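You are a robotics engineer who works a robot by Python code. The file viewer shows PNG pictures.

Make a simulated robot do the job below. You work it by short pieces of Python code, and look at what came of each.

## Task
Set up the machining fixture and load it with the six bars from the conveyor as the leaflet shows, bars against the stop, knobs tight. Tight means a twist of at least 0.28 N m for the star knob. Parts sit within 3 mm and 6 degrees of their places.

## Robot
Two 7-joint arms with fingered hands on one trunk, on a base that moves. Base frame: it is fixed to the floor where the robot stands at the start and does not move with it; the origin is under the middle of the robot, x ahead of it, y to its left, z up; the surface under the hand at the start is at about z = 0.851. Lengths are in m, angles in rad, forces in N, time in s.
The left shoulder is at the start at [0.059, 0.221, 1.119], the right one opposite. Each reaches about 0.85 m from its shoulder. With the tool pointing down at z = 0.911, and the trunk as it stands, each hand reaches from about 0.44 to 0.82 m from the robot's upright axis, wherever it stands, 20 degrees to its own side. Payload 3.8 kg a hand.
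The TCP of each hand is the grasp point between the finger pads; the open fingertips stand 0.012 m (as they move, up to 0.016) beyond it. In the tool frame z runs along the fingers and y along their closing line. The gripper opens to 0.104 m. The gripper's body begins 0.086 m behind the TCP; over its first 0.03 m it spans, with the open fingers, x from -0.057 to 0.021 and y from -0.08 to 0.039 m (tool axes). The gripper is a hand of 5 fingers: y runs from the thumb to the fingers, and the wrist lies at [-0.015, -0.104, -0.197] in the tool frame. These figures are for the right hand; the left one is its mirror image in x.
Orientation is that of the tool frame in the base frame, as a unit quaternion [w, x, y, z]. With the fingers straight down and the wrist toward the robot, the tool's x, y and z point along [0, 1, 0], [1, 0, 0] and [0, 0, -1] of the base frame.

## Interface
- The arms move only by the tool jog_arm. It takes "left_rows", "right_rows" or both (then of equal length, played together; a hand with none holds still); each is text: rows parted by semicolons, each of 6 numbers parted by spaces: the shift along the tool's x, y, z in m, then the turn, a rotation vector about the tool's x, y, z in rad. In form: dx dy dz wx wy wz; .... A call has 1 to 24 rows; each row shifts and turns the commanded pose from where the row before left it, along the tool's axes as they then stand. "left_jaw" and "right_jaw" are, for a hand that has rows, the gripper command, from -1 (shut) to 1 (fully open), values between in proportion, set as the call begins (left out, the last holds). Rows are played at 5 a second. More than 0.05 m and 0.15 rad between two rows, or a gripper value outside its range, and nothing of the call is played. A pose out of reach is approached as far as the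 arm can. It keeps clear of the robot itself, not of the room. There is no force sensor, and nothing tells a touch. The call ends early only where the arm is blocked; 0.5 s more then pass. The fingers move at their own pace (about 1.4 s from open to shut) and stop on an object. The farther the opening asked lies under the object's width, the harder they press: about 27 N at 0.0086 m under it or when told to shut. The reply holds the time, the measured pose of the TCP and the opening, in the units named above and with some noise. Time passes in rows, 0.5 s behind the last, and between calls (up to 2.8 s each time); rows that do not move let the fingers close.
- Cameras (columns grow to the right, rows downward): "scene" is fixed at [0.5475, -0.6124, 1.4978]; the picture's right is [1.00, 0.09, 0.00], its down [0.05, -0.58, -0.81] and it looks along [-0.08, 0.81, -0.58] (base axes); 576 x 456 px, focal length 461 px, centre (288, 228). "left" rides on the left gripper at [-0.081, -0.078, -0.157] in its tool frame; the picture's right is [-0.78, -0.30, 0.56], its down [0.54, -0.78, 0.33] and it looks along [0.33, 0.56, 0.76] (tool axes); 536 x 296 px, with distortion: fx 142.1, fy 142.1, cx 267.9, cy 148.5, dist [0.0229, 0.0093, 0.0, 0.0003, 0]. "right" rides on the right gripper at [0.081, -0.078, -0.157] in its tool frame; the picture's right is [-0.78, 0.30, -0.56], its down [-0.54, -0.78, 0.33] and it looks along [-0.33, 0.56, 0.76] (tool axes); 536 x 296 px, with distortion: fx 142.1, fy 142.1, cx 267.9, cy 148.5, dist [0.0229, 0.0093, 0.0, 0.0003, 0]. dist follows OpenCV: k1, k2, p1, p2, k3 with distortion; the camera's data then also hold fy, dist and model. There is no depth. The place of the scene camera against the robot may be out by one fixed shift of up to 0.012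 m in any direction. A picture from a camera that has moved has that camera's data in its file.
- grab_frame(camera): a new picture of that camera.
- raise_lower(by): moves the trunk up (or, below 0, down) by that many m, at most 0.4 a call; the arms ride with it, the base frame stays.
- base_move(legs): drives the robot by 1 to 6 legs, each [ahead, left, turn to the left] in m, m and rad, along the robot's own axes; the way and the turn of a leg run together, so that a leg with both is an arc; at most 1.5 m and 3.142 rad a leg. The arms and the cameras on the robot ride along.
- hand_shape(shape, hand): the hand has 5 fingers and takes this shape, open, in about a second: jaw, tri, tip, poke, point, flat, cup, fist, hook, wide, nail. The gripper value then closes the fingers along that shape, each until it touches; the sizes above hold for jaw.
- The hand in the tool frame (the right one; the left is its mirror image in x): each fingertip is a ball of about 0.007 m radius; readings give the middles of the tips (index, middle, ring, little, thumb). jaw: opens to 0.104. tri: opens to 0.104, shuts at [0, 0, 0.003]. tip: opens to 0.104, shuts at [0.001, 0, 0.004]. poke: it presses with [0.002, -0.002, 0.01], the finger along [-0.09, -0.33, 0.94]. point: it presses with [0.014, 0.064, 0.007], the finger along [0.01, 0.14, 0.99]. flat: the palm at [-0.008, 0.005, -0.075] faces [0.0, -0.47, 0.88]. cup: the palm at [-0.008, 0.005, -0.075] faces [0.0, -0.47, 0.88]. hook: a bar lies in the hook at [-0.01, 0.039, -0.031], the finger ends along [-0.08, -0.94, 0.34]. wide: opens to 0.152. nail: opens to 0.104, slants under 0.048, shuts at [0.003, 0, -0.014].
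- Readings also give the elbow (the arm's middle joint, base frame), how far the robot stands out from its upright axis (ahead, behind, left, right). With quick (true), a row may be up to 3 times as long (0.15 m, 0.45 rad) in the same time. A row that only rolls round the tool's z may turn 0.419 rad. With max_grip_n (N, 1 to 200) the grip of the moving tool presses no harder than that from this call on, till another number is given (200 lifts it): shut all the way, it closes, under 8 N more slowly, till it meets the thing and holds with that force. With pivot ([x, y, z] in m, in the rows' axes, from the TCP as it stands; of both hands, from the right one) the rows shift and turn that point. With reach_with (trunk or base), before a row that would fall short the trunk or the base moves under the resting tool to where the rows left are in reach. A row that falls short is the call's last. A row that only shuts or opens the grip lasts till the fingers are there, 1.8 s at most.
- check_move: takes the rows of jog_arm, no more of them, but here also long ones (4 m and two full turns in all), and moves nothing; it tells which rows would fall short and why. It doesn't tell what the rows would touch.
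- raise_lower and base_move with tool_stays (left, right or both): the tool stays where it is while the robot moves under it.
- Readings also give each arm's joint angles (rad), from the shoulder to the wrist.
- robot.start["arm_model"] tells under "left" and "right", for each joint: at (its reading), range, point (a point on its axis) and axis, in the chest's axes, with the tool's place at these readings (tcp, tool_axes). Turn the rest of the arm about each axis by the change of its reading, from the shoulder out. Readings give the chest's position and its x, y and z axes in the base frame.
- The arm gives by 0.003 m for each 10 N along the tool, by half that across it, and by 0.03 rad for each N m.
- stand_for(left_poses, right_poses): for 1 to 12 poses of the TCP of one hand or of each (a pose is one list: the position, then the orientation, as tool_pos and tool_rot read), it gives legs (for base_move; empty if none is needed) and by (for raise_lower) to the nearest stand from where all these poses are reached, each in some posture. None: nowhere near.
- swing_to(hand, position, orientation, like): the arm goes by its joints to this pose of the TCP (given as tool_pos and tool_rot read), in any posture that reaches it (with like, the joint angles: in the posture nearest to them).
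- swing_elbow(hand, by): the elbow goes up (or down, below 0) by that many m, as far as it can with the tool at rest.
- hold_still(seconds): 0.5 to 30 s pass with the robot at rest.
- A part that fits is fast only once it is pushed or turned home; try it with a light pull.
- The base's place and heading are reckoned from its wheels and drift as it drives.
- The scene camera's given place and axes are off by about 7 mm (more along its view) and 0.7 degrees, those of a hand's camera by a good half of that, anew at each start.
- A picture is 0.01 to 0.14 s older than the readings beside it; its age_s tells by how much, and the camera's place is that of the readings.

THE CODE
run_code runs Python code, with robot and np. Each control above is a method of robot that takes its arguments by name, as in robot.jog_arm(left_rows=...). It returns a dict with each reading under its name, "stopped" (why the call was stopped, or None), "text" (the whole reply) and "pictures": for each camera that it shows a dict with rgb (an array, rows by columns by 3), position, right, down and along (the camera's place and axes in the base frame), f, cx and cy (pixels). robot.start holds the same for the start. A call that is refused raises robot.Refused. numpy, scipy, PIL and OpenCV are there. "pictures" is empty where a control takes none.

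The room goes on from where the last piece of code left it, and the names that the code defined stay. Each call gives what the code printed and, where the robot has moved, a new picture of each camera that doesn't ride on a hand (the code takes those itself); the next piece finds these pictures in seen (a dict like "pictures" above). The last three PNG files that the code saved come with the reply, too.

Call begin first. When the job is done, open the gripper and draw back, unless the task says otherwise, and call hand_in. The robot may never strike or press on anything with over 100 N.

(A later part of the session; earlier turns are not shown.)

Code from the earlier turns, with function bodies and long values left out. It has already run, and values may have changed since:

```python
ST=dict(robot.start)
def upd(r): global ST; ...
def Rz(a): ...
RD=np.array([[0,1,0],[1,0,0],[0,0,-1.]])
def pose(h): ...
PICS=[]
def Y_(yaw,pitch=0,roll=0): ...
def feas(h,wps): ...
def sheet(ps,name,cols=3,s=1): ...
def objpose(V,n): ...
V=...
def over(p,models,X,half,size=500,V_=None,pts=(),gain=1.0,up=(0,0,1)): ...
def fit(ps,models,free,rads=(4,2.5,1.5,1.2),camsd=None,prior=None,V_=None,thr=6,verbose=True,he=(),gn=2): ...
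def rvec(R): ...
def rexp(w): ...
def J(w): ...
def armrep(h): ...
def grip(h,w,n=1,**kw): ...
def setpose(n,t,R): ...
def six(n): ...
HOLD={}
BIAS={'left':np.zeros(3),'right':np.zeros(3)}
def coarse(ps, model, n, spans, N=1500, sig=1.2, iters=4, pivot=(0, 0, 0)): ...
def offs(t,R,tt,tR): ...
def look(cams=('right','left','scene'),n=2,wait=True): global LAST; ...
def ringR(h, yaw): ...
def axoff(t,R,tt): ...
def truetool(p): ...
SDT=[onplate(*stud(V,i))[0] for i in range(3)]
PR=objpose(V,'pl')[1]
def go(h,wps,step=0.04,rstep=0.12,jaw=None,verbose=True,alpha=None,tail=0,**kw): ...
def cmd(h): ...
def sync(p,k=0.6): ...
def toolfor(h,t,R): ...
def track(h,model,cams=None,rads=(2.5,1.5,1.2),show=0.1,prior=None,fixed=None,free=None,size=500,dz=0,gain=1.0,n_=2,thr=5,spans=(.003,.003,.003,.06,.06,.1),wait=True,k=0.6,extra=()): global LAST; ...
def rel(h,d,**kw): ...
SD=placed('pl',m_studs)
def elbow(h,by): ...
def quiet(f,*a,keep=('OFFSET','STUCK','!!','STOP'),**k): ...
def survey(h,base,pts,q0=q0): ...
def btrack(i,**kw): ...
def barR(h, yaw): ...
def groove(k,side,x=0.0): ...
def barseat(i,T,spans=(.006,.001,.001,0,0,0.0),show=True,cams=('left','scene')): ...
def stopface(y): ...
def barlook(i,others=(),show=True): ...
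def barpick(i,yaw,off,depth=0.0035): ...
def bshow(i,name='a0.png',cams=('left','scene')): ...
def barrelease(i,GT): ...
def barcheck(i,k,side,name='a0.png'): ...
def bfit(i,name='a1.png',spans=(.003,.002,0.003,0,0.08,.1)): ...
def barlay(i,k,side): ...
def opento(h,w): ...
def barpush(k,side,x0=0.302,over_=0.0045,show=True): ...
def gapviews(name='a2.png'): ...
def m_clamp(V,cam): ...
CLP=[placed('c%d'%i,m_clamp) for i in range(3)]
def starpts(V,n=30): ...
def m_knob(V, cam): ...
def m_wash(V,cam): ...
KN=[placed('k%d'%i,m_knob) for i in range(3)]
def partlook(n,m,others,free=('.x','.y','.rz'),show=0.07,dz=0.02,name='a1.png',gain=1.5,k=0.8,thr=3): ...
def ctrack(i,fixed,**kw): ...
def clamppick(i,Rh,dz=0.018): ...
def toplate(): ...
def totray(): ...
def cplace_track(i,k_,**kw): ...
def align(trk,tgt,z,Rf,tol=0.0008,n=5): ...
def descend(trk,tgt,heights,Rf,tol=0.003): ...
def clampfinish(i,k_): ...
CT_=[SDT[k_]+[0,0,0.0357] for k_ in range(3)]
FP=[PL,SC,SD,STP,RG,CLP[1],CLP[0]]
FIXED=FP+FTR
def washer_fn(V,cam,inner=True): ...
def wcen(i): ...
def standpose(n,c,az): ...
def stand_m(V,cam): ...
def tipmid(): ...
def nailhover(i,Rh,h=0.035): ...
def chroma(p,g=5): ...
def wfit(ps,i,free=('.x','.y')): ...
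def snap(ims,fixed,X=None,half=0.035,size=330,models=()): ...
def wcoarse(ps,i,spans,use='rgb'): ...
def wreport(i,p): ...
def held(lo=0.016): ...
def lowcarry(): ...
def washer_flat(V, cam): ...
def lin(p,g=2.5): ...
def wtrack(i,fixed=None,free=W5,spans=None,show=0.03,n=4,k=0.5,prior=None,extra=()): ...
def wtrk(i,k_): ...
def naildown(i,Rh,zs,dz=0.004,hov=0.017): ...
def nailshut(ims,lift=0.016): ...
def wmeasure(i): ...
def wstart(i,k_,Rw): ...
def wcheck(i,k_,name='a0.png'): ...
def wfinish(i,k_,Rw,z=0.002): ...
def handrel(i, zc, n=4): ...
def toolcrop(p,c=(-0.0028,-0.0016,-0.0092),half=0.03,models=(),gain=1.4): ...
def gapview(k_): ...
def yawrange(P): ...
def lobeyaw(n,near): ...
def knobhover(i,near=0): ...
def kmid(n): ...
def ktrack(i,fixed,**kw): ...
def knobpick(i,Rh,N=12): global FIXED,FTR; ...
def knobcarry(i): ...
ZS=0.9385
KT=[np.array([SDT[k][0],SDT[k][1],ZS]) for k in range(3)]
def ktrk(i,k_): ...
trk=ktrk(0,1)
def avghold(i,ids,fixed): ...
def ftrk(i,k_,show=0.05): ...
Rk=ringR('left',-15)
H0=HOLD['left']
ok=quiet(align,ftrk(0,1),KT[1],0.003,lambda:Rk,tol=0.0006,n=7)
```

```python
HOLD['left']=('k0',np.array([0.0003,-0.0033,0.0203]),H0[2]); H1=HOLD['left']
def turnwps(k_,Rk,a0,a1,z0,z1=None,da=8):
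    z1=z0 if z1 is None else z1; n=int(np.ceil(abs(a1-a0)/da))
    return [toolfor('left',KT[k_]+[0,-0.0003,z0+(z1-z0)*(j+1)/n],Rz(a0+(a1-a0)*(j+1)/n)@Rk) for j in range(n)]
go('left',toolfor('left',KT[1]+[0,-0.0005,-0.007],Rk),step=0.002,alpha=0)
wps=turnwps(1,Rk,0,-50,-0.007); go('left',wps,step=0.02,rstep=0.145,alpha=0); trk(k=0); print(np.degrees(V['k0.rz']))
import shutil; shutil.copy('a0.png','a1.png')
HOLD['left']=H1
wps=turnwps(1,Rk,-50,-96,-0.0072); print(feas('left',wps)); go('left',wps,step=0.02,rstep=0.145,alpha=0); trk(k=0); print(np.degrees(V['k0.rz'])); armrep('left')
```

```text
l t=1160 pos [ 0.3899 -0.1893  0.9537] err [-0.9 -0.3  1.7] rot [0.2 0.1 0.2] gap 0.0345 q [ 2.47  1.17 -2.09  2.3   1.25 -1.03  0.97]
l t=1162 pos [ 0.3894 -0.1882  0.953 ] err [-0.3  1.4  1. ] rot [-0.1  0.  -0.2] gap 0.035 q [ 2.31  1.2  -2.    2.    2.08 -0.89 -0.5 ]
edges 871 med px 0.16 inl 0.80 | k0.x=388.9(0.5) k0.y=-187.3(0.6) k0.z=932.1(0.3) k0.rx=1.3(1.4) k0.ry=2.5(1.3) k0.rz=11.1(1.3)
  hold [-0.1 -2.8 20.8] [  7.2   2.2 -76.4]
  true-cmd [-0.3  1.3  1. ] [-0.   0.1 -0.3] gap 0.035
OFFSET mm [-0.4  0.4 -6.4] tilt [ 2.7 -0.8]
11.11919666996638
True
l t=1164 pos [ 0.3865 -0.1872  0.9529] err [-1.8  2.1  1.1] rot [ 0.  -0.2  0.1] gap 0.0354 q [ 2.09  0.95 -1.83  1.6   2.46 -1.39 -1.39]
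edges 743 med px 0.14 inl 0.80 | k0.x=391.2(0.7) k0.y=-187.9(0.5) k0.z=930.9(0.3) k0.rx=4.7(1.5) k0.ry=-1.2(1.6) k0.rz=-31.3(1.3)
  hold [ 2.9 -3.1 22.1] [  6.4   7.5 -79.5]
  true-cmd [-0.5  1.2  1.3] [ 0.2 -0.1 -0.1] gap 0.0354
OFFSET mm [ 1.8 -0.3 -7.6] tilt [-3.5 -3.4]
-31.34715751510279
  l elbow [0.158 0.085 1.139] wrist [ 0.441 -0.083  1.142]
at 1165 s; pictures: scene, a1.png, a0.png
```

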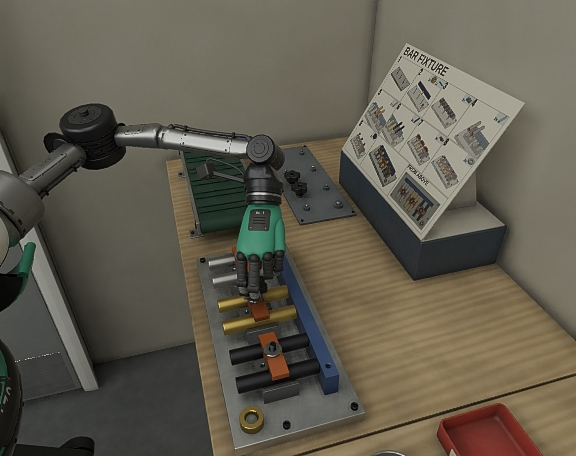

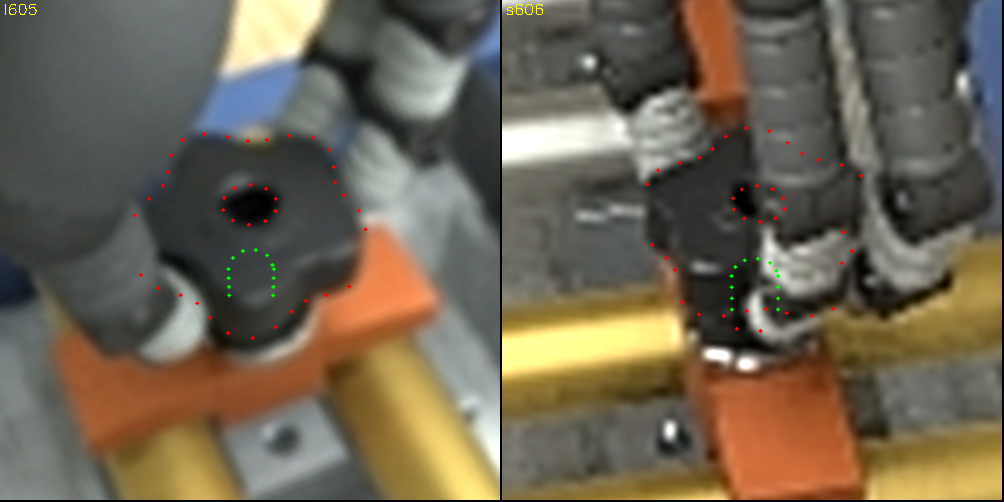

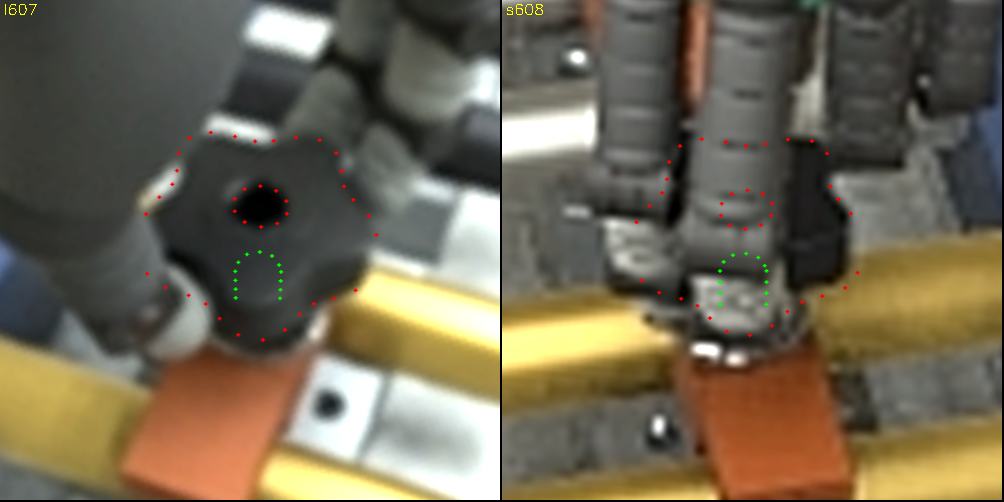

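```python
def hand_at(k_,yaw,zk,dxy=(0,0)):
    # tool pose that grips a knob whose underside is at height zk
    Rh=Y_(yaw,2.5); return (np.array([SDT[k_][0]+dxy[0],SDT[k_][1]+dxy[1],zk+V['kH']-V['kt']/2])-Rh@KG2,Rh)
KG2=np.array([0.0003,-0.0022,0.0035])
def arc(k_,y0,y1,z0,z1=None,da=8,dxy=(0,0)):
    z1=z0 if z1 is None else z1; n=max(1,int(np.ceil(abs(y1-y0)/da)))
    return [hand_at(k_,y0+(y1-y0)*(j+1)/n,z0+(z1-z0)*(j+1)/n,dxy) for j in range(n)]
def handyaw(): R=cmd('left')[1]; return np.degrees(np.arctan2(R[1,1],R[0,1]))
def kmeasure(i,k_,rz,z,name='a0.png',free=('.z','.rz'),span=0.3,cams=('left','scene'),ks=0.6):
    n='k%d'%i; ps=look(cams,n=3); fit(ps,FP,[],rads=(3,1.5),camsd=(0.0015,0.002),thr=4,verbose=False)
    setpose(n,np.r_[SDT[k_][:2],z],Rz(rz))
    coarse(ps,KN[i],n,(1e-5,1e-5,.002,1e-4,1e-4,span),N=500); t_,R=objpose(V,n)
    rz2=rz+np.degrees(rvec(R@Rz(rz).T)[2]); setpose(n,np.r_[SDT[k_][:2],t_[2]],Rz(rz2))
    fit(ps,FP+[KN[i]],[n+f for f in free],rads=(2,1.5,1.2),camsd=(0.0015,0.002),thr=3,verbose=False)
    t_,R=objpose(V,n); rz3=rz+np.degrees(rvec(R@Rz(rz).T)[2]); quiet(sync,ps[0],ks,keep=('xx',)) if False else sync(ps[0],ks)
    print('KNOB z %.1f rz %.1f'%(t_[2]*1e3,rz3),'xy',((t_[:2]-SDT[k_][:2])*1e3).round(1),'tilt',np.degrees(R[:2,2]).round(1))
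    if name: sheet([over(p,[KN[i]],t_+[0,0,0.005],0.055,gain=1.8) for p in ps],name,cols=2)
    return t_[2],rz3
grip('left',0.056,n=2); assert ST['left_finger_gap']>0.05; HOLD.pop('left')
go('left',arc(1,handyaw(),-15,0.934,0.945),step=0.02,rstep=0.145,alpha=0)
kmeasure(0,1,-31,0.9325,free=('.x','.y','.z','.rx','.ry','.rz'))
```

```text
grip 0.056 [[-0.0084, 0.0343, 0.0043], [0.0091, 0.0349, 0.0045], [0.0261, -0.0069, -0.0559], [0.0366, -0.0092, -0.062], [0.0, -0.037, 0.0033]]
l t=1170 pos [ 0.3936 -0.1878  0.9672] err [ 2.3  0.6 -0.1] rot [ 0.1 -0.   0.3] gap 0.056 q [ 2.5   1.14 -2.09  2.25  1.34 -1.04  0.93]
  true-cmd [ 1.3  1.5 -0.6] [ 0.1 -0.   0. ] gap 0.056
KNOB z 932.6 rz -35.2 xy [-0.3 -0.7] tilt [0.4 1.6]
at 1170 s; pictures: scene, a0.png
```

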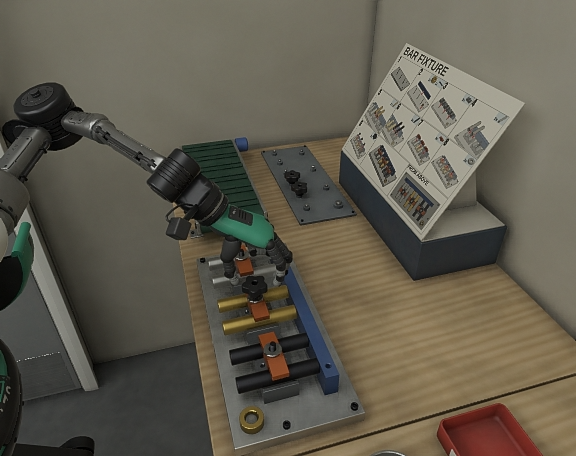

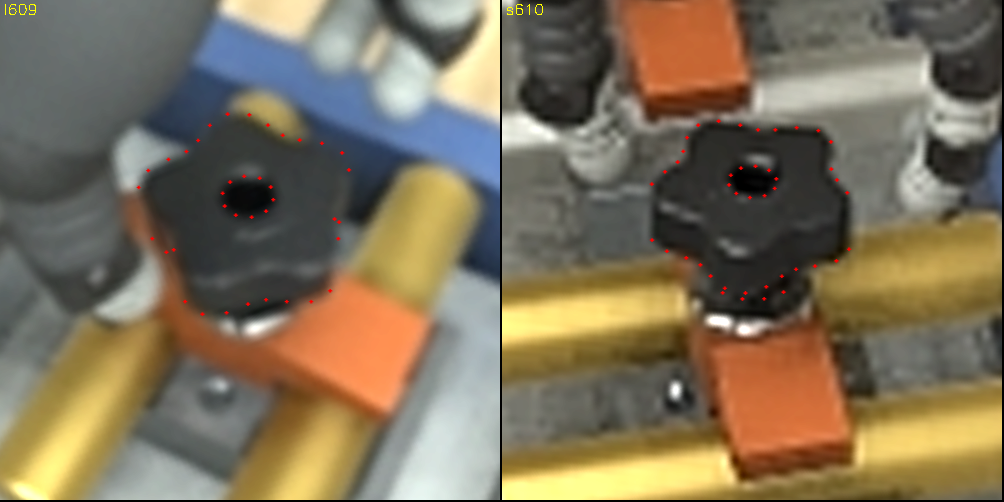

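```python
KS={}
def near72(a,near): return near+((a-near+36)%72-36)
def stroke(i,k_,ang=144,near=22,pitch=0.0015,N=12,name='a0.png',press=0.0005,myaw=-15,da=8):
    z,rz=KS[i]; y0=near72(rz,near); y1=y0-ang; z1=z-pitch*ang/360
    wps=arc(k_,handyaw(),y0,z+0.010,z+0.006)+[hand_at(k_,y0,z-press)]
    r=go('left',wps,step=0.004,rstep=0.145,alpha=0,verbose=False); assert not r['short']
    upd(robot.jog_arm(left_rows='0 0 0 0 0 0',left_jaw=-1,max_grip_n=N)); held(0.028); g0=ST['left_finger_gap']
    r=go('left',arc(k_,y0,y1,z-press,z1-press,da=da),step=0.02,rstep=0.145,alpha=0,verbose=False)
    p,R=pose('left'); pt,Rt=hand_at(k_,y1,z1-press); T=np.array(ST['left_fingertips'])[[0,1,4]]*1e3
    print('STROKE %.0f -> %.0f'%(y0,y1),'gap %.1f %.1f'%(g0*1e3,ST['left_finger_gap']*1e3),'err',((p+BIAS['left']-pt)*1e3).round(1),np.degrees(rvec(R@Rt.T)).round(2),'tips',T[:,:2].round(1).tolist(),'short',r['short'])
    upd(robot.jog_arm(left_rows='0 0 0 0 0 0',left_jaw=J(0.056))); opento('left',0.056) if ST['left_finger_gap']<0.052 else None
    r=go('left',[hand_at(k_,handyaw(),z1+0.004)]+arc(k_,handyaw(),myaw,z1+0.004,z1+0.012),step=0.02,rstep=0.145,alpha=0,verbose=False); assert not r['short']
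    zn,rzn=quiet(kmeasure,i,k_,rz-ang,z1,name=name,span=0.6,keep=('KNOB',)); KS[i]=(zn,rzn); print('turned %.1f of %.0f, dz %.1f'%(rz-rzn,ang,(zn-z)*1e3)); return rz-rzn
KS[0]=(0.9326,-35.2)
stroke(0,1)
```

```text
STROKE 37 -> -107 gap 36.6 34.4 err [ 0.3  1.3 -0.2] [-0.39 -0.01 -0.31] tips [[-9.2, 22.1], [8.7, 23.2], [-0.1, -28.1]] short False
KNOB z 932.0 rz -175.7 xy [0. 0.] tilt [ 0. -0.]
turned 140.5 of 144, dz -0.6
at 1183 s; pictures: scene, a0.png
```

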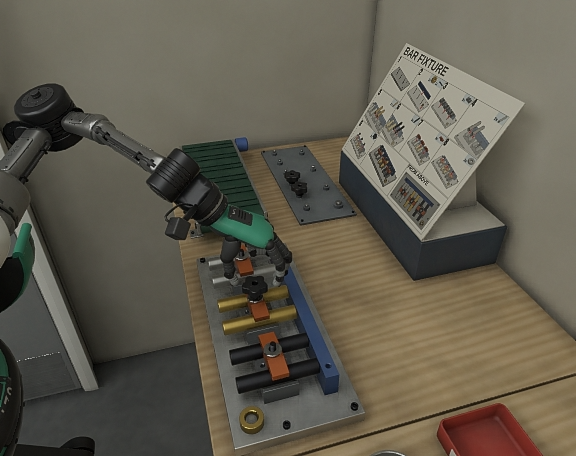

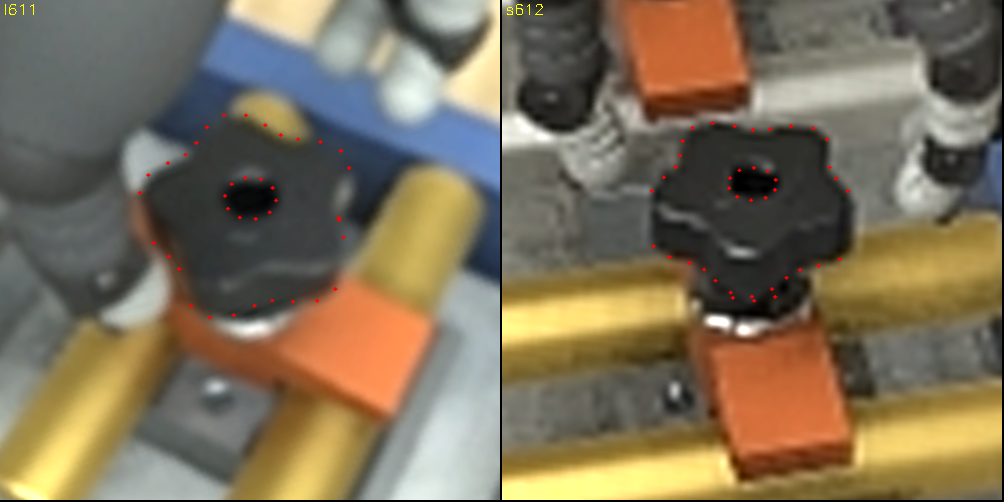

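```python
def run(i,k_,n,zstop=0.9275,near=22,top=34):
    for j in range(n):
        y0=near72(KS[i][1],near); ang=144+float(np.clip(y0-top+3,-8,8))
        d=stroke(i,k_,ang,near=near)
        if abs(d-ang)>12 or KS[i][0]<zstop: print('stop'); break
run(0,1,4)
```

```text
STROKE 40 -> -112 gap 35.4 34.5 err [-2.4  1.  -2. ] [-0.38  0.03  0.25] tips [[-9.2, 21.7], [9.0, 24.2], [0.2, -27.6]] short False
KNOB z 931.3 rz -325.1 xy [0. 0.] tilt [0. 0.]
turned 149.5 of 152, dz -0.7
STROKE 35 -> -113 gap 36.3 33.4 err [-1.5  1.3  0. ] [-0.39  0.    0.22] tips [[-8.6, 21.3], [9.0, 22.5], [-0.3, -29.0]] short False
KNOB z 930.8 rz -469.8 xy [0. 0.] tilt [ 0. -0.]
turned 144.7 of 148, dz -0.5
STROKE 34 -> -113 gap 36.0 35.4 err [-2.6  1.8  1.6] [ 0.03 -0.17  0.33] tips [[-9.7, 21.2], [7.6, 24.0], [0.6, -27.2]] short False
KNOB z 930.3 rz -614.0 xy [0. 0.] tilt [0. 0.]
turned 144.2 of 147, dz -0.5
STROKE 34 -> -113 gap 35.0 32.4 err [-1.5  1.2  1.5] [-0.39 -0.   -0.12] tips [[-9.7, 21.7], [8.7, 22.8], [-0.3, -28.5]] short False
KNOB z 929.5 rz -759.0 xy [0. 0.] tilt [ 0. -0.]
turned 145.0 of 147, dz -0.8
at 1238 s; pictures: scene, a0.png
```

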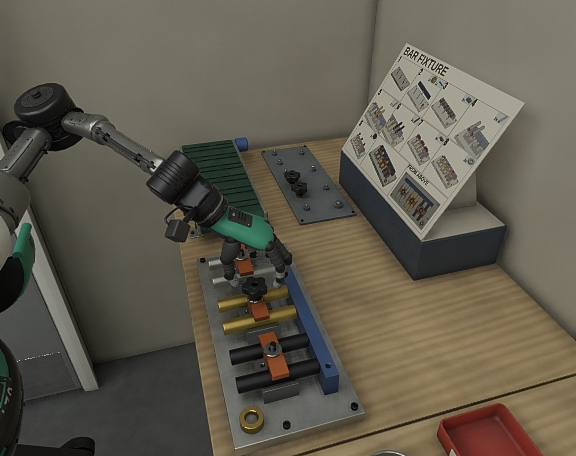

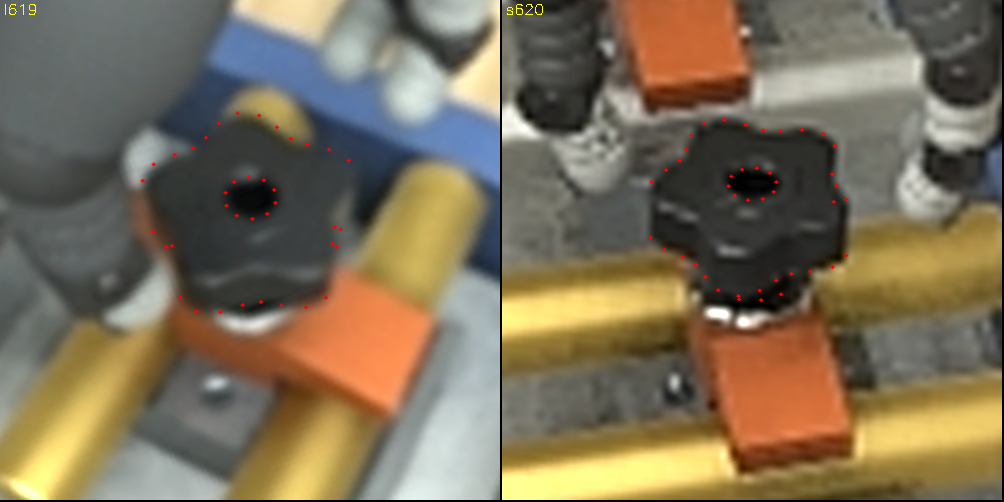

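```python
run(0,1,4,zstop=0.9279)
```

```text
STROKE 33 -> -113 gap 34.7 33.3 err [ 0.6 -0.   1. ] [-0.71  0.13  0.22] tips [[-9.0, 21.7], [9.2, 22.7], [-1.0, -28.5]] short False
KNOB z 928.9 rz -898.3 xy [0. 0.] tilt [ 0. -0.]
turned 139.3 of 146, dz -0.6
STROKE 38 -> -113 gap 35.6 34.4 err [-1.5  0.5 -0.2] [-0.03 -0.02 -0.01] tips [[-9.4, 20.8], [8.8, 22.9], [1.1, -28.5]] short False
KNOB z 928.3 rz -1047.2 xy [0. 0.] tilt [0. 0.]
turned 148.8 of 151, dz -0.6
STROKE 33 -> -113 gap 36.7 35.7 err [-0.6  1.9 -0.2] [-0.18 -0.09 -0.01] tips [[-9.1, 22.6], [8.6, 24.8], [-0.5, -27.8]] short False
KNOB z 927.7 rz -1187.8 xy [0. 0.] tilt [ 0. -0.]
turned 140.6 of 146, dz -0.6
stop
at 1278 s; pictures: scene, a0.png
```

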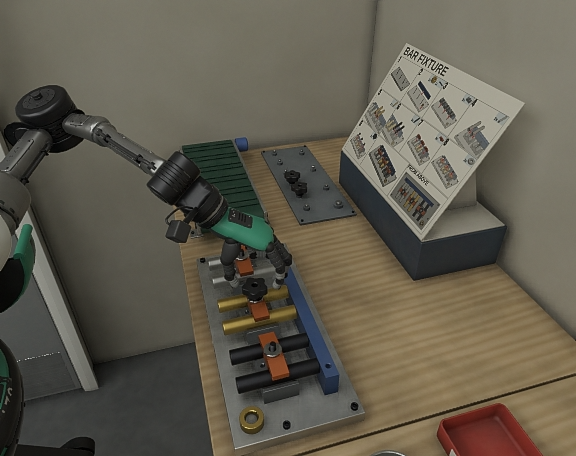

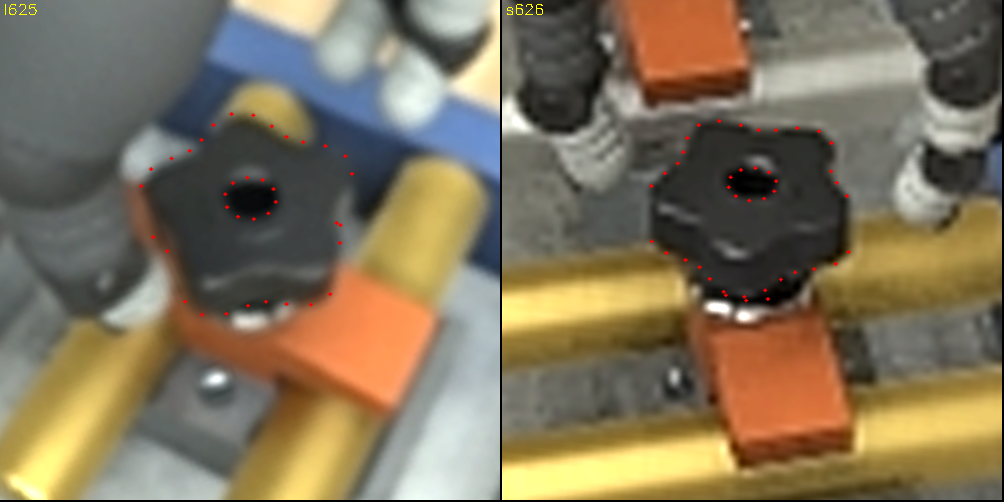

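```python
CI={0:2,1:0,2:1}
def kangle(i,k_,rz,z,span=0.2):
    n='k%d'%i; p=look(('left',),n=2)[0]; fit([p],FP,[],rads=(3,1.5),camsd=(0.0015,0.002),thr=4,verbose=False)
    setpose(n,np.r_[SDT[k_][:2],z],Rz(rz)); coarse([p],KN[i],n,(1e-5,1e-5,1e-5,1e-4,1e-4,span),N=200)
    rz2=rz+np.degrees(rvec(objpose(V,n)[1]@Rz(rz).T)[2]); setpose(n,np.r_[SDT[k_][:2],z],Rz(rz2))
    fit([p],[KN[i]],[n+'.rz',n+'.x',n+'.y'],rads=(1.5,1.2),camsd=None,thr=3,verbose=False,prior={n+'.x':0.0005,n+'.y':0.0005})
    return rz+np.degrees(rvec(objpose(V,n)[1]@Rz(rz).T)[2]),p
def avgpose(n=4):
    L=[]
    for j in range(n):
        upd(robot.hold_still(seconds=0.5)); p,R=pose('left'); L.append((p,np.degrees(np.arctan2(R[1,1],R[0,1])),np.array(ST['left_fingertips'])[[0,1,4]]))
    return [np.mean([l[k] for l in L],0) for k in range(3)]
def gripknob(i,k_,near,N,press=0.0003):
    z,rz=KS[i]; y0=near72(rz,near)
    wps=arc(k_,handyaw(),y0,z+0.010,z+0.006)+[hand_at(k_,y0,z-press)]
    r=go('left',wps,step=0.004,rstep=0.145,alpha=0,verbose=False); assert not r['short']
    upd(robot.jog_arm(left_rows='0 0 0 0 0 0',left_jaw=-1,max_grip_n=N)); held(0.028); return y0
def letgo(i,k_,rz,z1,myaw=-15,name='a0.png'):
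    upd(robot.jog_arm(left_rows='0 0 0 0 0 0',left_jaw=J(0.056))); opento('left',0.056) if ST['left_finger_gap']<0.052 else None
    r=go('left',[hand_at(k_,handyaw(),z1+0.004)]+arc(k_,handyaw(),myaw,z1+0.004,z1+0.012),step=0.02,rstep=0.145,alpha=0,verbose=False); assert not r['short']
    KS[i]=quiet(kmeasure,i,k_,rz,z1,name=name,span=0.3,keep=('KNOB',))
def stroke2(i,k_,near=22,N=12,seg=18,ymin=-112,lagmax=7,release=True):
    z,rz=KS[i]; y0=gripknob(i,k_,near,N); y=y0; a,p=kangle(i,k_,rz,z); off=a-y0; seated=False
    print('grip at %.1f knob %.1f'%(y0,a))
    while y-seg>=ymin:
        z1=z-0.0015*seg/360; r=go('left',arc(k_,y,y-seg,z-0.0003,z1-0.0003),step=0.02,rstep=0.145,alpha=0,verbose=False); y-=seg; z=z1
        an,p=kangle(i,k_,a-seg*0.6,z,span=0.25); R=pose('left')[1]; ye=np.degrees(np.arctan2(R[1,1],R[0,1]))-y; lag=an-y-off
        print(' yaw %.0f knob step %.1f lag %.1f wrist %.2f gap %.1f'%(y,a-an,lag,ye,ST['left_finger_gap']*1e3),(np.array(ST['left_fingertips'])[[0,1,4],:2]*1e3).round(1).tolist()); a=an
        if lag>lagmax or r['short']: seated=True; break
    KS[i]=(z,a)
    if seated: sheet([over(p,[KN[i],CLP[CI[k_]]],objpose(V,'k%d'%i)[0]+[0,0,0.005],0.06,gain=1.8)],'a1.png',cols=1)
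    if release and not seated: letgo(i,k_,a,z)
    return seated,y,off
for j in range(5):
    st=stroke2(0,1)
    if st[0]: break
print(st,KS)
```

```text
grip at 36.2 knob -1188.5
 yaw 18 knob step 15.3 lag 2.7 wrist 0.15 gap 35.4 [[-8.5, 23.2], [8.7, 24.0], [-1.4, -26.9]]
 yaw 0 knob step 21.1 lag -0.5 wrist -0.20 gap 35.5 [[-8.5, 23.2], [8.7, 24.0], [1.5, -27.4]]
 yaw -18 knob step 15.8 lag 1.7 wrist 0.09 gap 35.1 [[-8.5, 23.2], [8.7, 24.0], [1.7, -26.8]]
 yaw -36 knob step 17.3 lag 2.4 wrist 0.15 gap 35.1 [[-8.8, 23.2], [8.7, 24.0], [0.6, -28.3]]
 yaw -54 knob step 17.1 lag 3.3 wrist 0.16 gap 35.1 [[-8.8, 23.2], [8.7, 24.0], [0.6, -28.3]]
 yaw -72 knob step 18.3 lag 3.0 wrist 0.02 gap 34.1 [[-9.1, 21.9], [8.3, 23.8], [0.6, -28.5]]
 yaw -90 knob step 16.5 lag 4.6 wrist 0.27 gap 34.1 [[-9.1, 21.9], [8.3, 23.8], [0.3, -27.5]]
 yaw -108 knob step 17.9 lag 4.7 wrist 0.15 gap 34.1 [[-8.7, 22.8], [8.3, 23.8], [0.3, -27.5]]
KNOB z 926.9 rz -1329.2 xy [0. 0.] tilt [0. 0.]
grip at 38.8 knob -1329.4
 yaw 21 knob step 13.0 lag 5.0 wrist -0.02 gap 33.0 [[-9.3, 19.3], [9.9, 21.0], [-2.1, -29.7]]
 yaw 3 knob step 20.7 lag 2.3 wrist 0.12 gap 32.5 [[-10.2, 19.2], [7.2, 21.7], [-1.0, -29.2]]
 yaw -15 knob step 16.9 lag 3.4 wrist 0.26 gap 32.5 [[-10.2, 19.2], [7.2, 21.7], [-1.0, -29.2]]
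 yaw -33 knob step 17.5 lag 3.9 wrist 0.23 gap 32.7 [[-10.2, 19.2], [8.2, 20.6], [-1.7, -30.8]]
 yaw -51 knob step 15.9 lag 6.0 wrist 0.35 gap 33.6 [[-10.2, 19.2], [8.2, 20.6], [-0.7, -29.3]]
 yaw -69 knob step 15.9 lag 8.1 wrist 0.60 gap 33.1 [[-9.3, 21.0], [8.0, 22.3], [-1.5, -29.7]]
(True, np.float64(-69.18320265769512), np.float64(-1368.1841185470312)) {0: (np.float64(0.9264391830520066), np.float64(-1429.2517410398602))}
at 1313 s; pictures: scene, a0.png, a1.png
```

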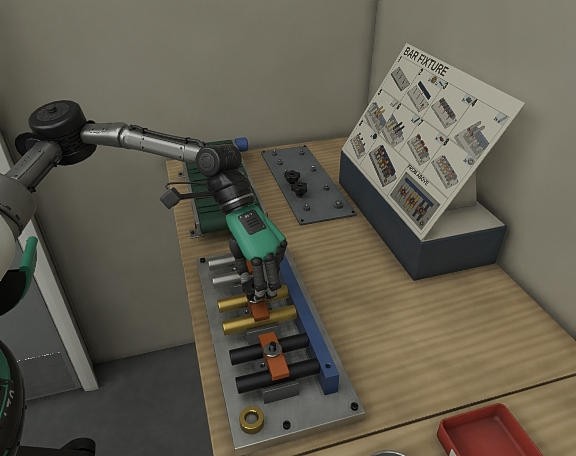

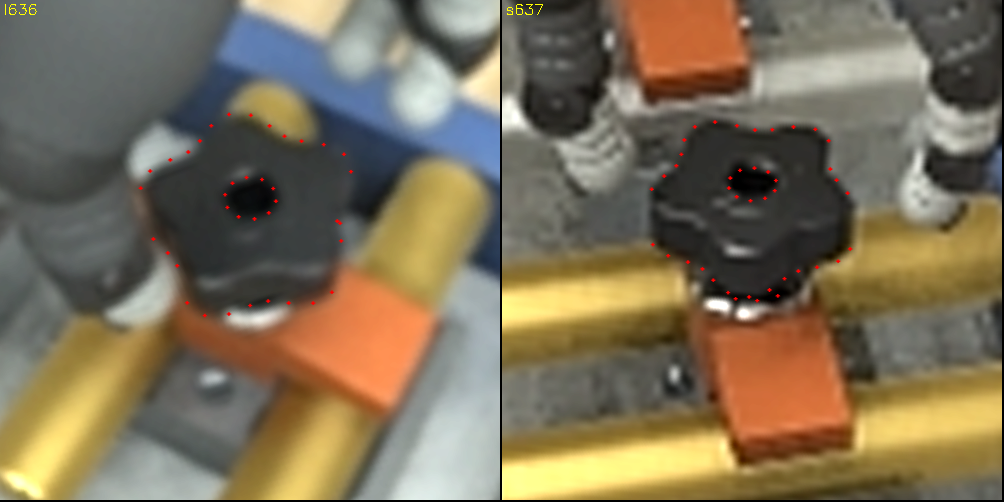

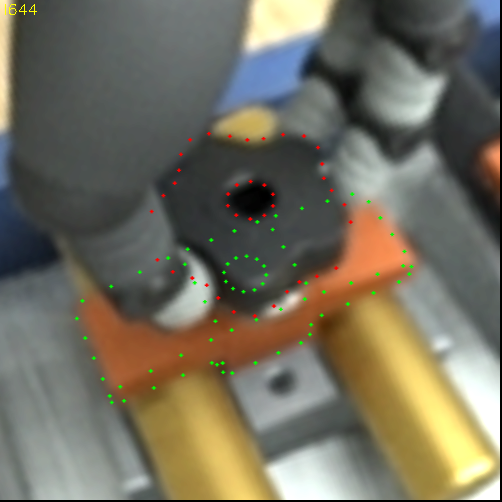

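```python
def tight(i,k_,y,off,n,seg=8,N=None,twmax=1.3):
    z,a=KS[i]
    if N: upd(robot.jog_arm(left_rows='0 0 0 0 0 0',left_jaw=-1,max_grip_n=N))
    for j in range(n+1):
        if j:
            r=go('left',arc(k_,y,y-seg,z-0.0003,z-0.0003,da=4),step=0.02,rstep=0.145,alpha=0,verbose=False); y-=seg
        p_,yh,T=avgpose(4); an,p=kangle(i,k_,a-(seg*0.5 if j else 0),z,span=0.15)
        t,R=truetool(p); yv=np.degrees(np.arctan2(R[1,1],R[0,1]))
        print(' yaw %.0f knob step %.1f lag %.1f wrist %.2f (vis %.2f) gap %.1f'%(y,a-an,an-y-off,yh-y,yv-y,ST['left_finger_gap']*1e3),(T[:,:2]*1e3).round(1).tolist(),((p_+BIAS['left']-hand_at(k_,y,z-0.0003)[0])*1e3).round(1)); a=an
        if yh-y>twmax: break
    KS[i]=(z,a); sheet([over(p,[KN[i],CLP[CI[k_]]],objpose(V,'k%d'%i)[0]+[0,0,0.005],0.06,gain=1.8)],'a1.png',cols=1)
    return y
y=tight(0,1,st[1],st[2],3,N=20)
```

```text
yaw -69 knob step 0.3 lag 7.8 wrist 0.60 (vis 0.38) gap 29.9 [[-9.9, 19.5], [9.8, 22.0], [-0.7, -27.8]] [-1.6  1.5  1.3]
 yaw -77 knob step 5.7 lag 10.1 wrist 0.48 (vis 0.30) gap 29.9 [[-9.9, 19.5], [7.7, 22.1], [-0.7, -27.8]] [-1.2 -1.1  0.2]
 yaw -85 knob step 7.9 lag 10.2 wrist 0.46 (vis 0.28) gap 29.9 [[-9.7, 19.5], [8.0, 22.0], [-0.7, -27.8]] [-1.4 -1.   0.1]
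 yaw -93 knob step 6.1 lag 12.1 wrist 0.55 (vis 0.34) gap 29.9 [[-9.1, 19.6], [9.7, 21.8], [-0.7, -27.8]] [-2.3  0.7  0.7]
at 1327 s; pictures: scene, a1.png
```

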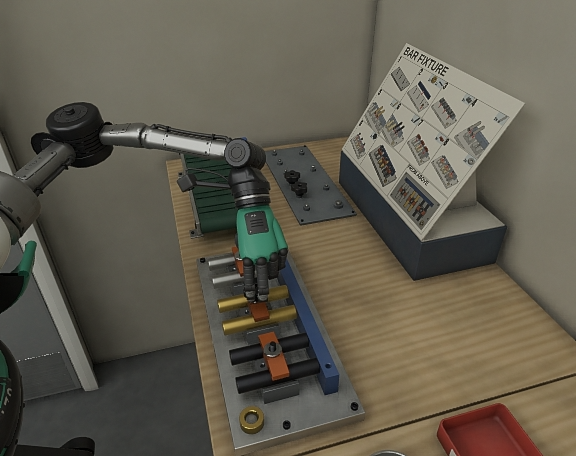

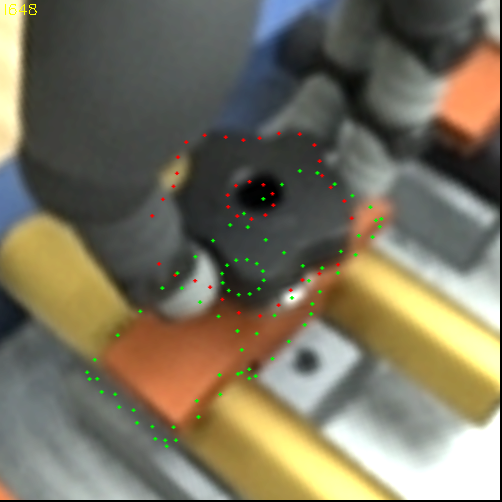

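```python
letgo(0,1,KS[0][1],KS[0][0])
def clampcheck(k_,ps=None,name='a1.png'):
    ps=ps or LAST; n='c%d'%CI[k_]; fit(ps,FP,[n+'.rz',n+'.x',n+'.y'],rads=(2,1.5,1.2),camsd=(0.0015,0.002),thr=4,verbose=False); offs(*objpose(V,n),CT_[k_],PR)
    if name: sheet([over(p,[CLP[CI[k_]]],CT_[k_]+[0,0,0.02],0.065,gain=1.5) for p in ps],name,cols=2)
clampcheck(1)
```

```text
KNOB z 926.7 rz -1452.3 xy [0. 0.] tilt [ 0. -0.]
OFFSET mm [ 0.8  0.9 -0.4] deg [0.33 0.38 0.71]
at 1331 s; pictures: scene, a0.png, a1.png
```

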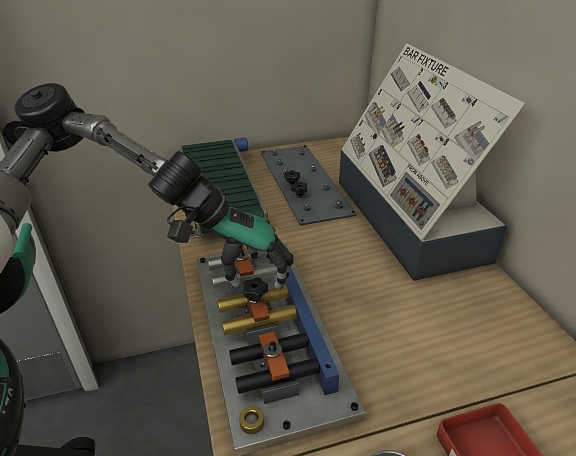

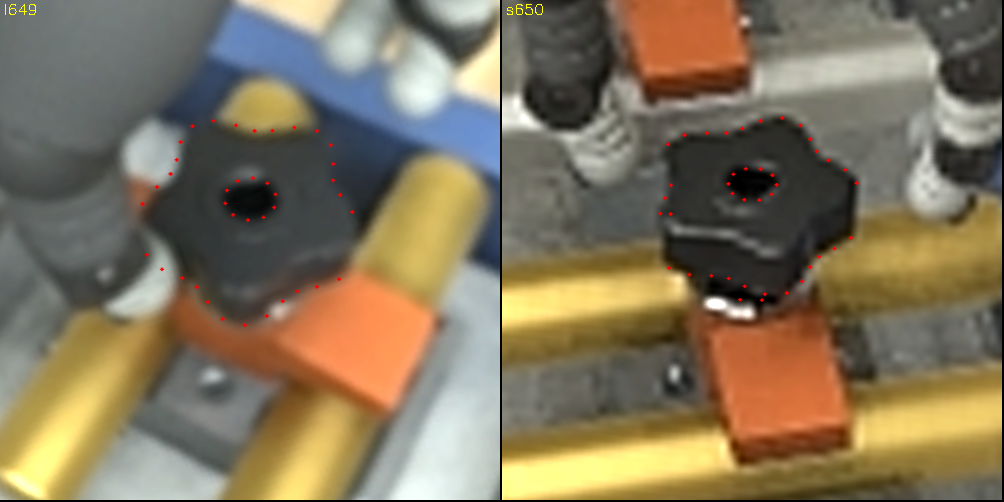

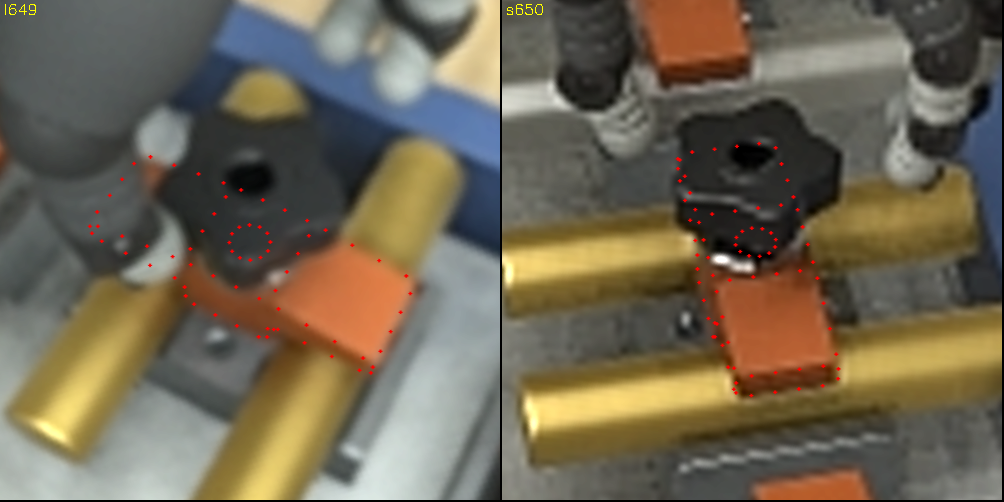

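```python
y0=gripknob(0,1,0,25); a,p=kangle(0,1,KS[0][1],KS[0][0]); off=a-y0; KS[0]=(KS[0][0],a)
y=tight(0,1,y0,off,6,seg=10,twmax=1.15)
```

```text
yaw -12 knob step -0.8 lag 0.8 wrist -0.02 (vis -0.08) gap 31.6 [[-8.5, 21.1], [9.7, 22.0], [0.5, -27.3]] [-0.5  0.7 -0.7]
 yaw -22 knob step 3.6 lag 7.2 wrist 0.81 (vis 0.88) gap 30.9 [[-8.3, 21.4], [8.4, 21.8], [-2.4, -28.4]] [-0.2  0.8 -0.6]
 yaw -32 knob step 12.4 lag 4.8 wrist 0.74 (vis 0.49) gap 31.1 [[-9.0, 20.4], [8.0, 22.0], [0.5, -29.0]] [ 0.2 -1.1  0.4]
 yaw -42 knob step 7.1 lag 7.7 wrist 0.83 (vis 0.62) gap 31.2 [[-9.3, 21.1], [9.4, 20.9], [-0.5, -28.7]] [-0.9 -0.5  1. ]
 yaw -52 knob step 7.4 lag 10.4 wrist 0.60 (vis 0.51) gap 31.2 [[-9.3, 21.1], [9.2, 21.3], [-0.3, -28.4]] [-0.3  0.3  0.2]
 yaw -62 knob step 7.7 lag 12.6 wrist 1.20 (vis 1.00) gap 31.4 [[-9.3, 21.1], [8.9, 21.9], [-1.3, -28.4]] [-0.1  0.8 -0.2]
at 1355 s; pictures: scene, a1.png
```

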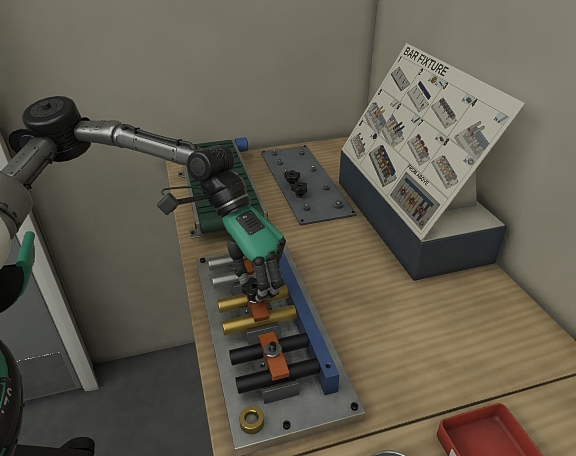

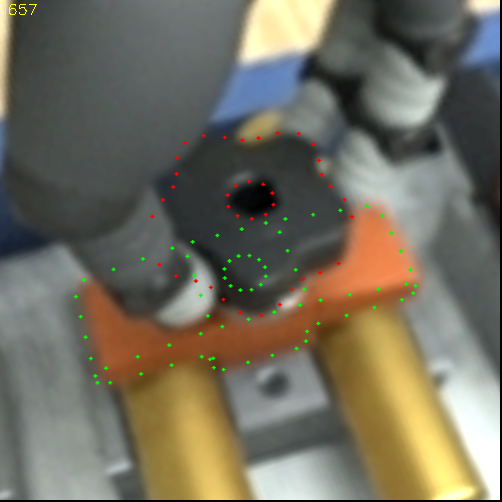

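```python
def visyaw(n=3):
    L=[]
    for j in range(n):
        p=look(('left',),n=2)[0]; fit([p],FP,[],rads=(3,1.5,1.2),camsd=(0.002,0.005),thr=4,verbose=False); R=truetool(p)[1]; L.append(np.degrees(np.arctan2(R[1,1],R[0,1])))
    return np.mean(L)
def unload():
    a1=avgpose(6)[1]; v1=visyaw()
    upd(robot.jog_arm(left_rows='0 0 0 0 0 0',left_jaw=J(0.056))); opento('left',0.056) if ST['left_finger_gap']<0.052 else None
    a2=avgpose(6)[1]; v2=visyaw(); c_=handyaw()
    print('UNLOAD loaded %.2f (vis %.2f) free %.2f (vis %.2f) -> %.2f / %.2f N m'%(a1-c_,v1-c_,a2-c_,v2-c_,np.radians(a1-a2)/0.03,np.radians(v1-v2)/0.03))
unload()
letgo(0,1,KS[0][1],KS[0][0]); clampcheck(1,name=None)
```

```text
UNLOAD loaded 1.20 (vis 1.00) free 0.06 (vis -0.17) -> 0.66 / 0.68 N m
KNOB z 926.5 rz -1490.8 xy [0. 0.] tilt [ 0. -0.]
OFFSET mm [ 0.5  0.6 -0.4] deg [0.33 0.38 0.66]
at 1369 s; pictures: scene, a0.png
```

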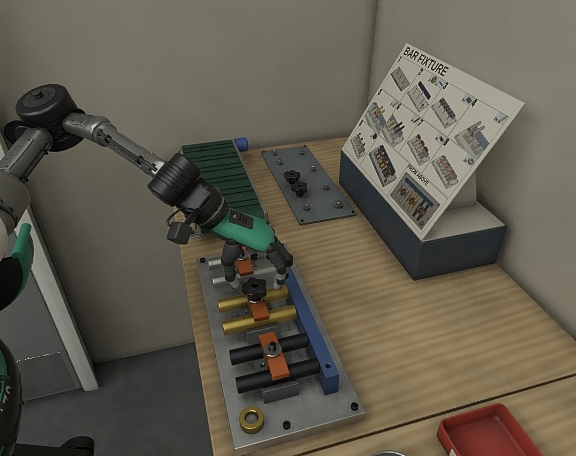

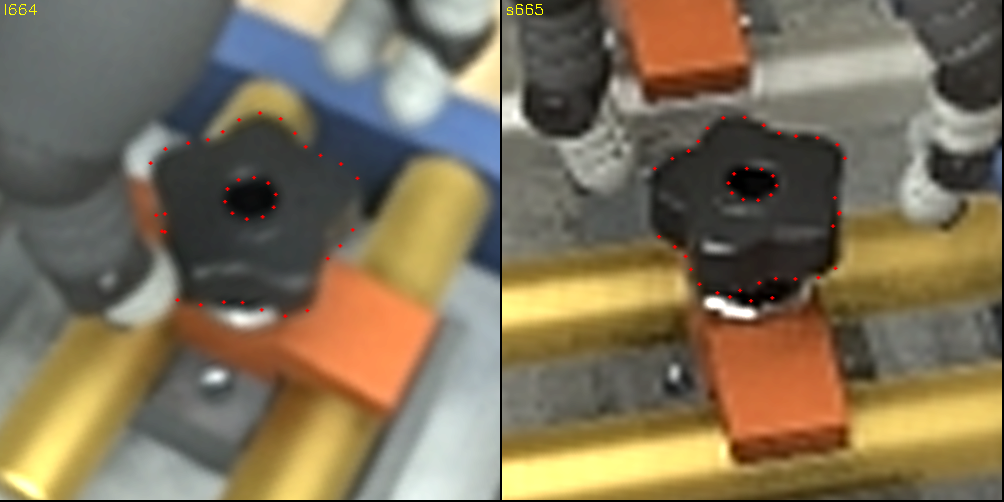

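```python
y0=gripknob(0,1,0,27); a,p=kangle(0,1,KS[0][1],KS[0][0]); off=a-y0; KS[0]=(KS[0][0],a)
y=tight(0,1,y0,off,4,seg=9,twmax=1.5)
unload()
letgo(0,1,KS[0][1],KS[0][0]); clampcheck(1,name=None)
```

```text
yaw 21 knob step -0.0 lag 0.0 wrist -0.16 (vis -0.16) gap 29.8 [[-8.2, 21.0], [9.1, 21.7], [-0.3, -27.8]] [ 0.1 -1.   0.3]
 yaw 12 knob step 0.7 lag 8.3 wrist 0.74 (vis 0.82) gap 28.4 [[-8.8, 20.2], [7.5, 21.1], [-3.6, -28.2]] [0.4 0.1 0.3]
 yaw 3 knob step 4.4 lag 12.9 wrist 1.21 (vis 1.10) gap 28.2 [[-9.1, 19.6], [9.3, 21.3], [-3.2, -28.1]] [ 0.4 -1.6 -0.8]
 yaw -6 knob step 8.4 lag 13.4 wrist 1.22 (vis 1.10) gap 28.2 [[-9.1, 19.6], [9.3, 21.3], [-1.8, -28.1]] [-0.3 -2.1  0.6]
 yaw -15 knob step 5.9 lag 16.5 wrist 1.33 (vis 1.13) gap 27.4 [[-9.1, 19.6], [9.3, 21.3], [-3.6, -28.4]] [-0.3 -2.3  0.7]
UNLOAD loaded 1.25 (vis 1.13) free 0.11 (vis -0.05) -> 0.66 / 0.68 N m
KNOB z 926.5 rz -1509.7 xy [0. 0.] tilt [ 0. -0.]
OFFSET mm [ 0.   0.8 -0.4] deg [0.33 0.38 1.48]
at 1402 s; pictures: scene, a1.png, a0.png
```

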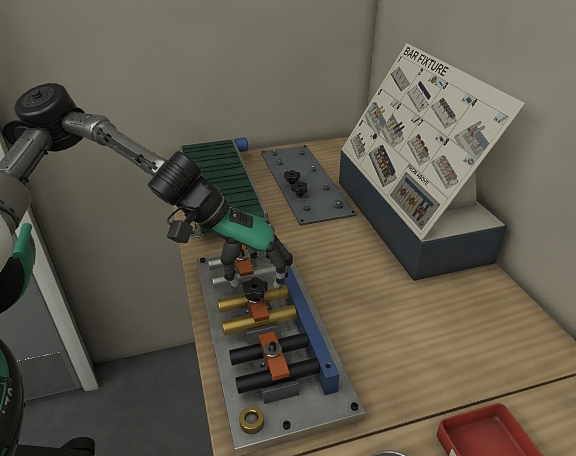

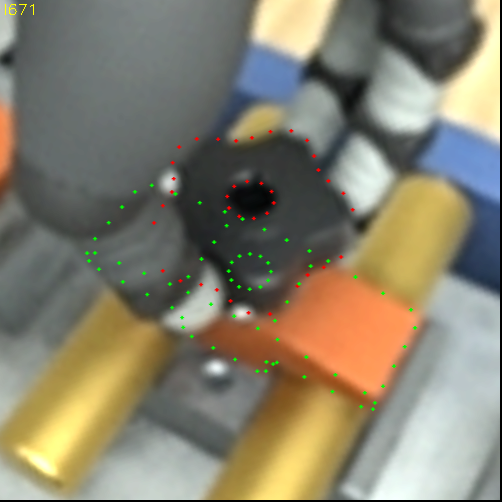

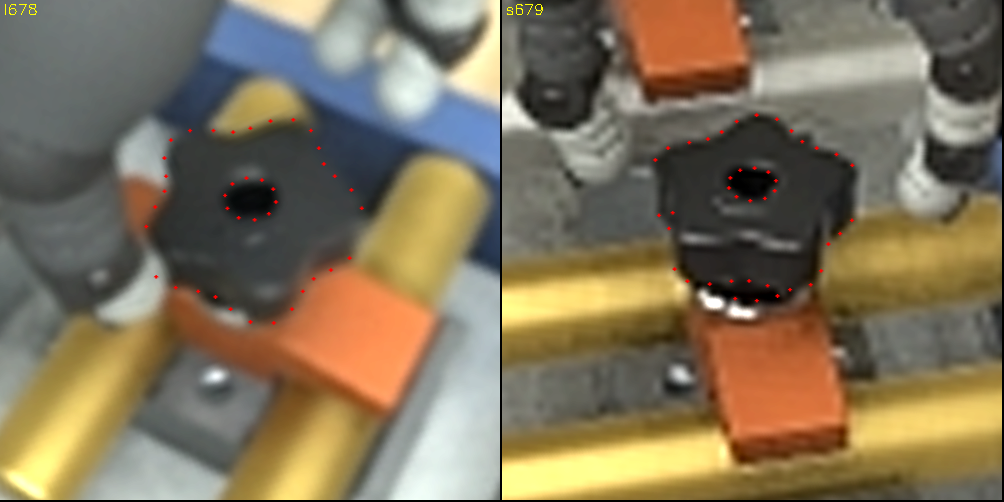

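```python
FP.append(KN[0]); FIXED.append(KN[0])
rel('left',[0,0,0.055],step=0.015)
quiet(totray,keep=('reloc','!!'))
Rh=knobhover(1,10); print(lobeyaw('k1',10))
knobpick(1,Rh)
```

```text
l t=1404 pos [ 0.3907 -0.1881  1.0166] err [-1.2 -0.4  0.2] rot [ 0.1 -0.  -0.2] gap 0.0568 q [ 2.62  1.12 -2.05  2.19  1.51 -1.12  0.84]
reloc [4.3 2.7 0. ] -0.05
l t=1411 pos [0.5996 0.2252 0.916 ] err [-0.6 -0.   1. ] rot [0.  0.3 0.1] gap 0.0568 q [ 2.33  0.91 -2.17  1.72  1.2  -1.08  1.26]
edges 386 med px 0.12 inl 0.93 | k1.x=601.5(0.2) k1.y=225.0(0.2) k1.rz=-53.1(1.0)
  true-cmd [-2.8 -0.8  1. ] [ 0.   0.2 -0.1] gap 0.0568
18.884654693164798
  true-cmd [-0.7  0.3  0.6] [-0.  -0.1  0.1] gap 0.0568
l t=1415 pos [0.6056 0.2265 0.8792] err [ 2.8  1.1 -0.5] rot [-0.1 -0.1  0.2] gap 0.0568 q [ 2.2   0.92 -2.13  1.7   1.11 -1.02  1.28]
 grip 0.0352 [[-0.0095, 0.0219, 0.0039], [0.0096, 0.0218, 0.0043], [0.0252, -0.0075, -0.0596], [0.0354, -0.0066, -0.0659], [-0.0001, -0.0304, 0.0029]]
 grip 0.0361 [[-0.0095, 0.0219, 0.0039], [0.0088, 0.0224, 0.0028], [0.0252, -0.0056, -0.0648], [0.0372, -0.0049, -0.0697], [-0.0001, -0.0304, 0.0029]]
l t=1419 pos [0.6047 0.2257 0.8958] err [ 1.9  0.2 -1.9] rot [-0.1 -0.2  0.2] gap 0.0351 q [ 2.22  0.92 -2.1   1.7   1.14 -1.05  1.25]
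edges 351 med px 0.14 inl 0.94 | k1.x=602.3(0.5) k1.y=225.3(0.8) k1.z=873.9(0.5) k1.rx=-0.2(1.2) k1.ry=-0.4(1.6) k1.rz=-54.3(1.3)
  hold [ 1.  -2.3 23.5] [ 2.  -1.8 73.2]
0.0353 [[-0.0092, 0.0215, 0.0035], [0.0087, 0.0224, 0.003], [-0.0001, -0.0304, 0.0029]]
edges 347 med px 0.14 inl 0.95 | k1.x=602.5(0.5) k1.y=226.1(0.8) k1.z=873.6(0.5) k1.rx=0.8(1.2) k1.ry=0.1(1.6) k1.rz=-54.1(1.3)
  hold [ 1.6 -1.9 23.8] [ 1.7 -0.7 73. ]
at 1426 s; pictures: scene, a1.png, a0.png
```

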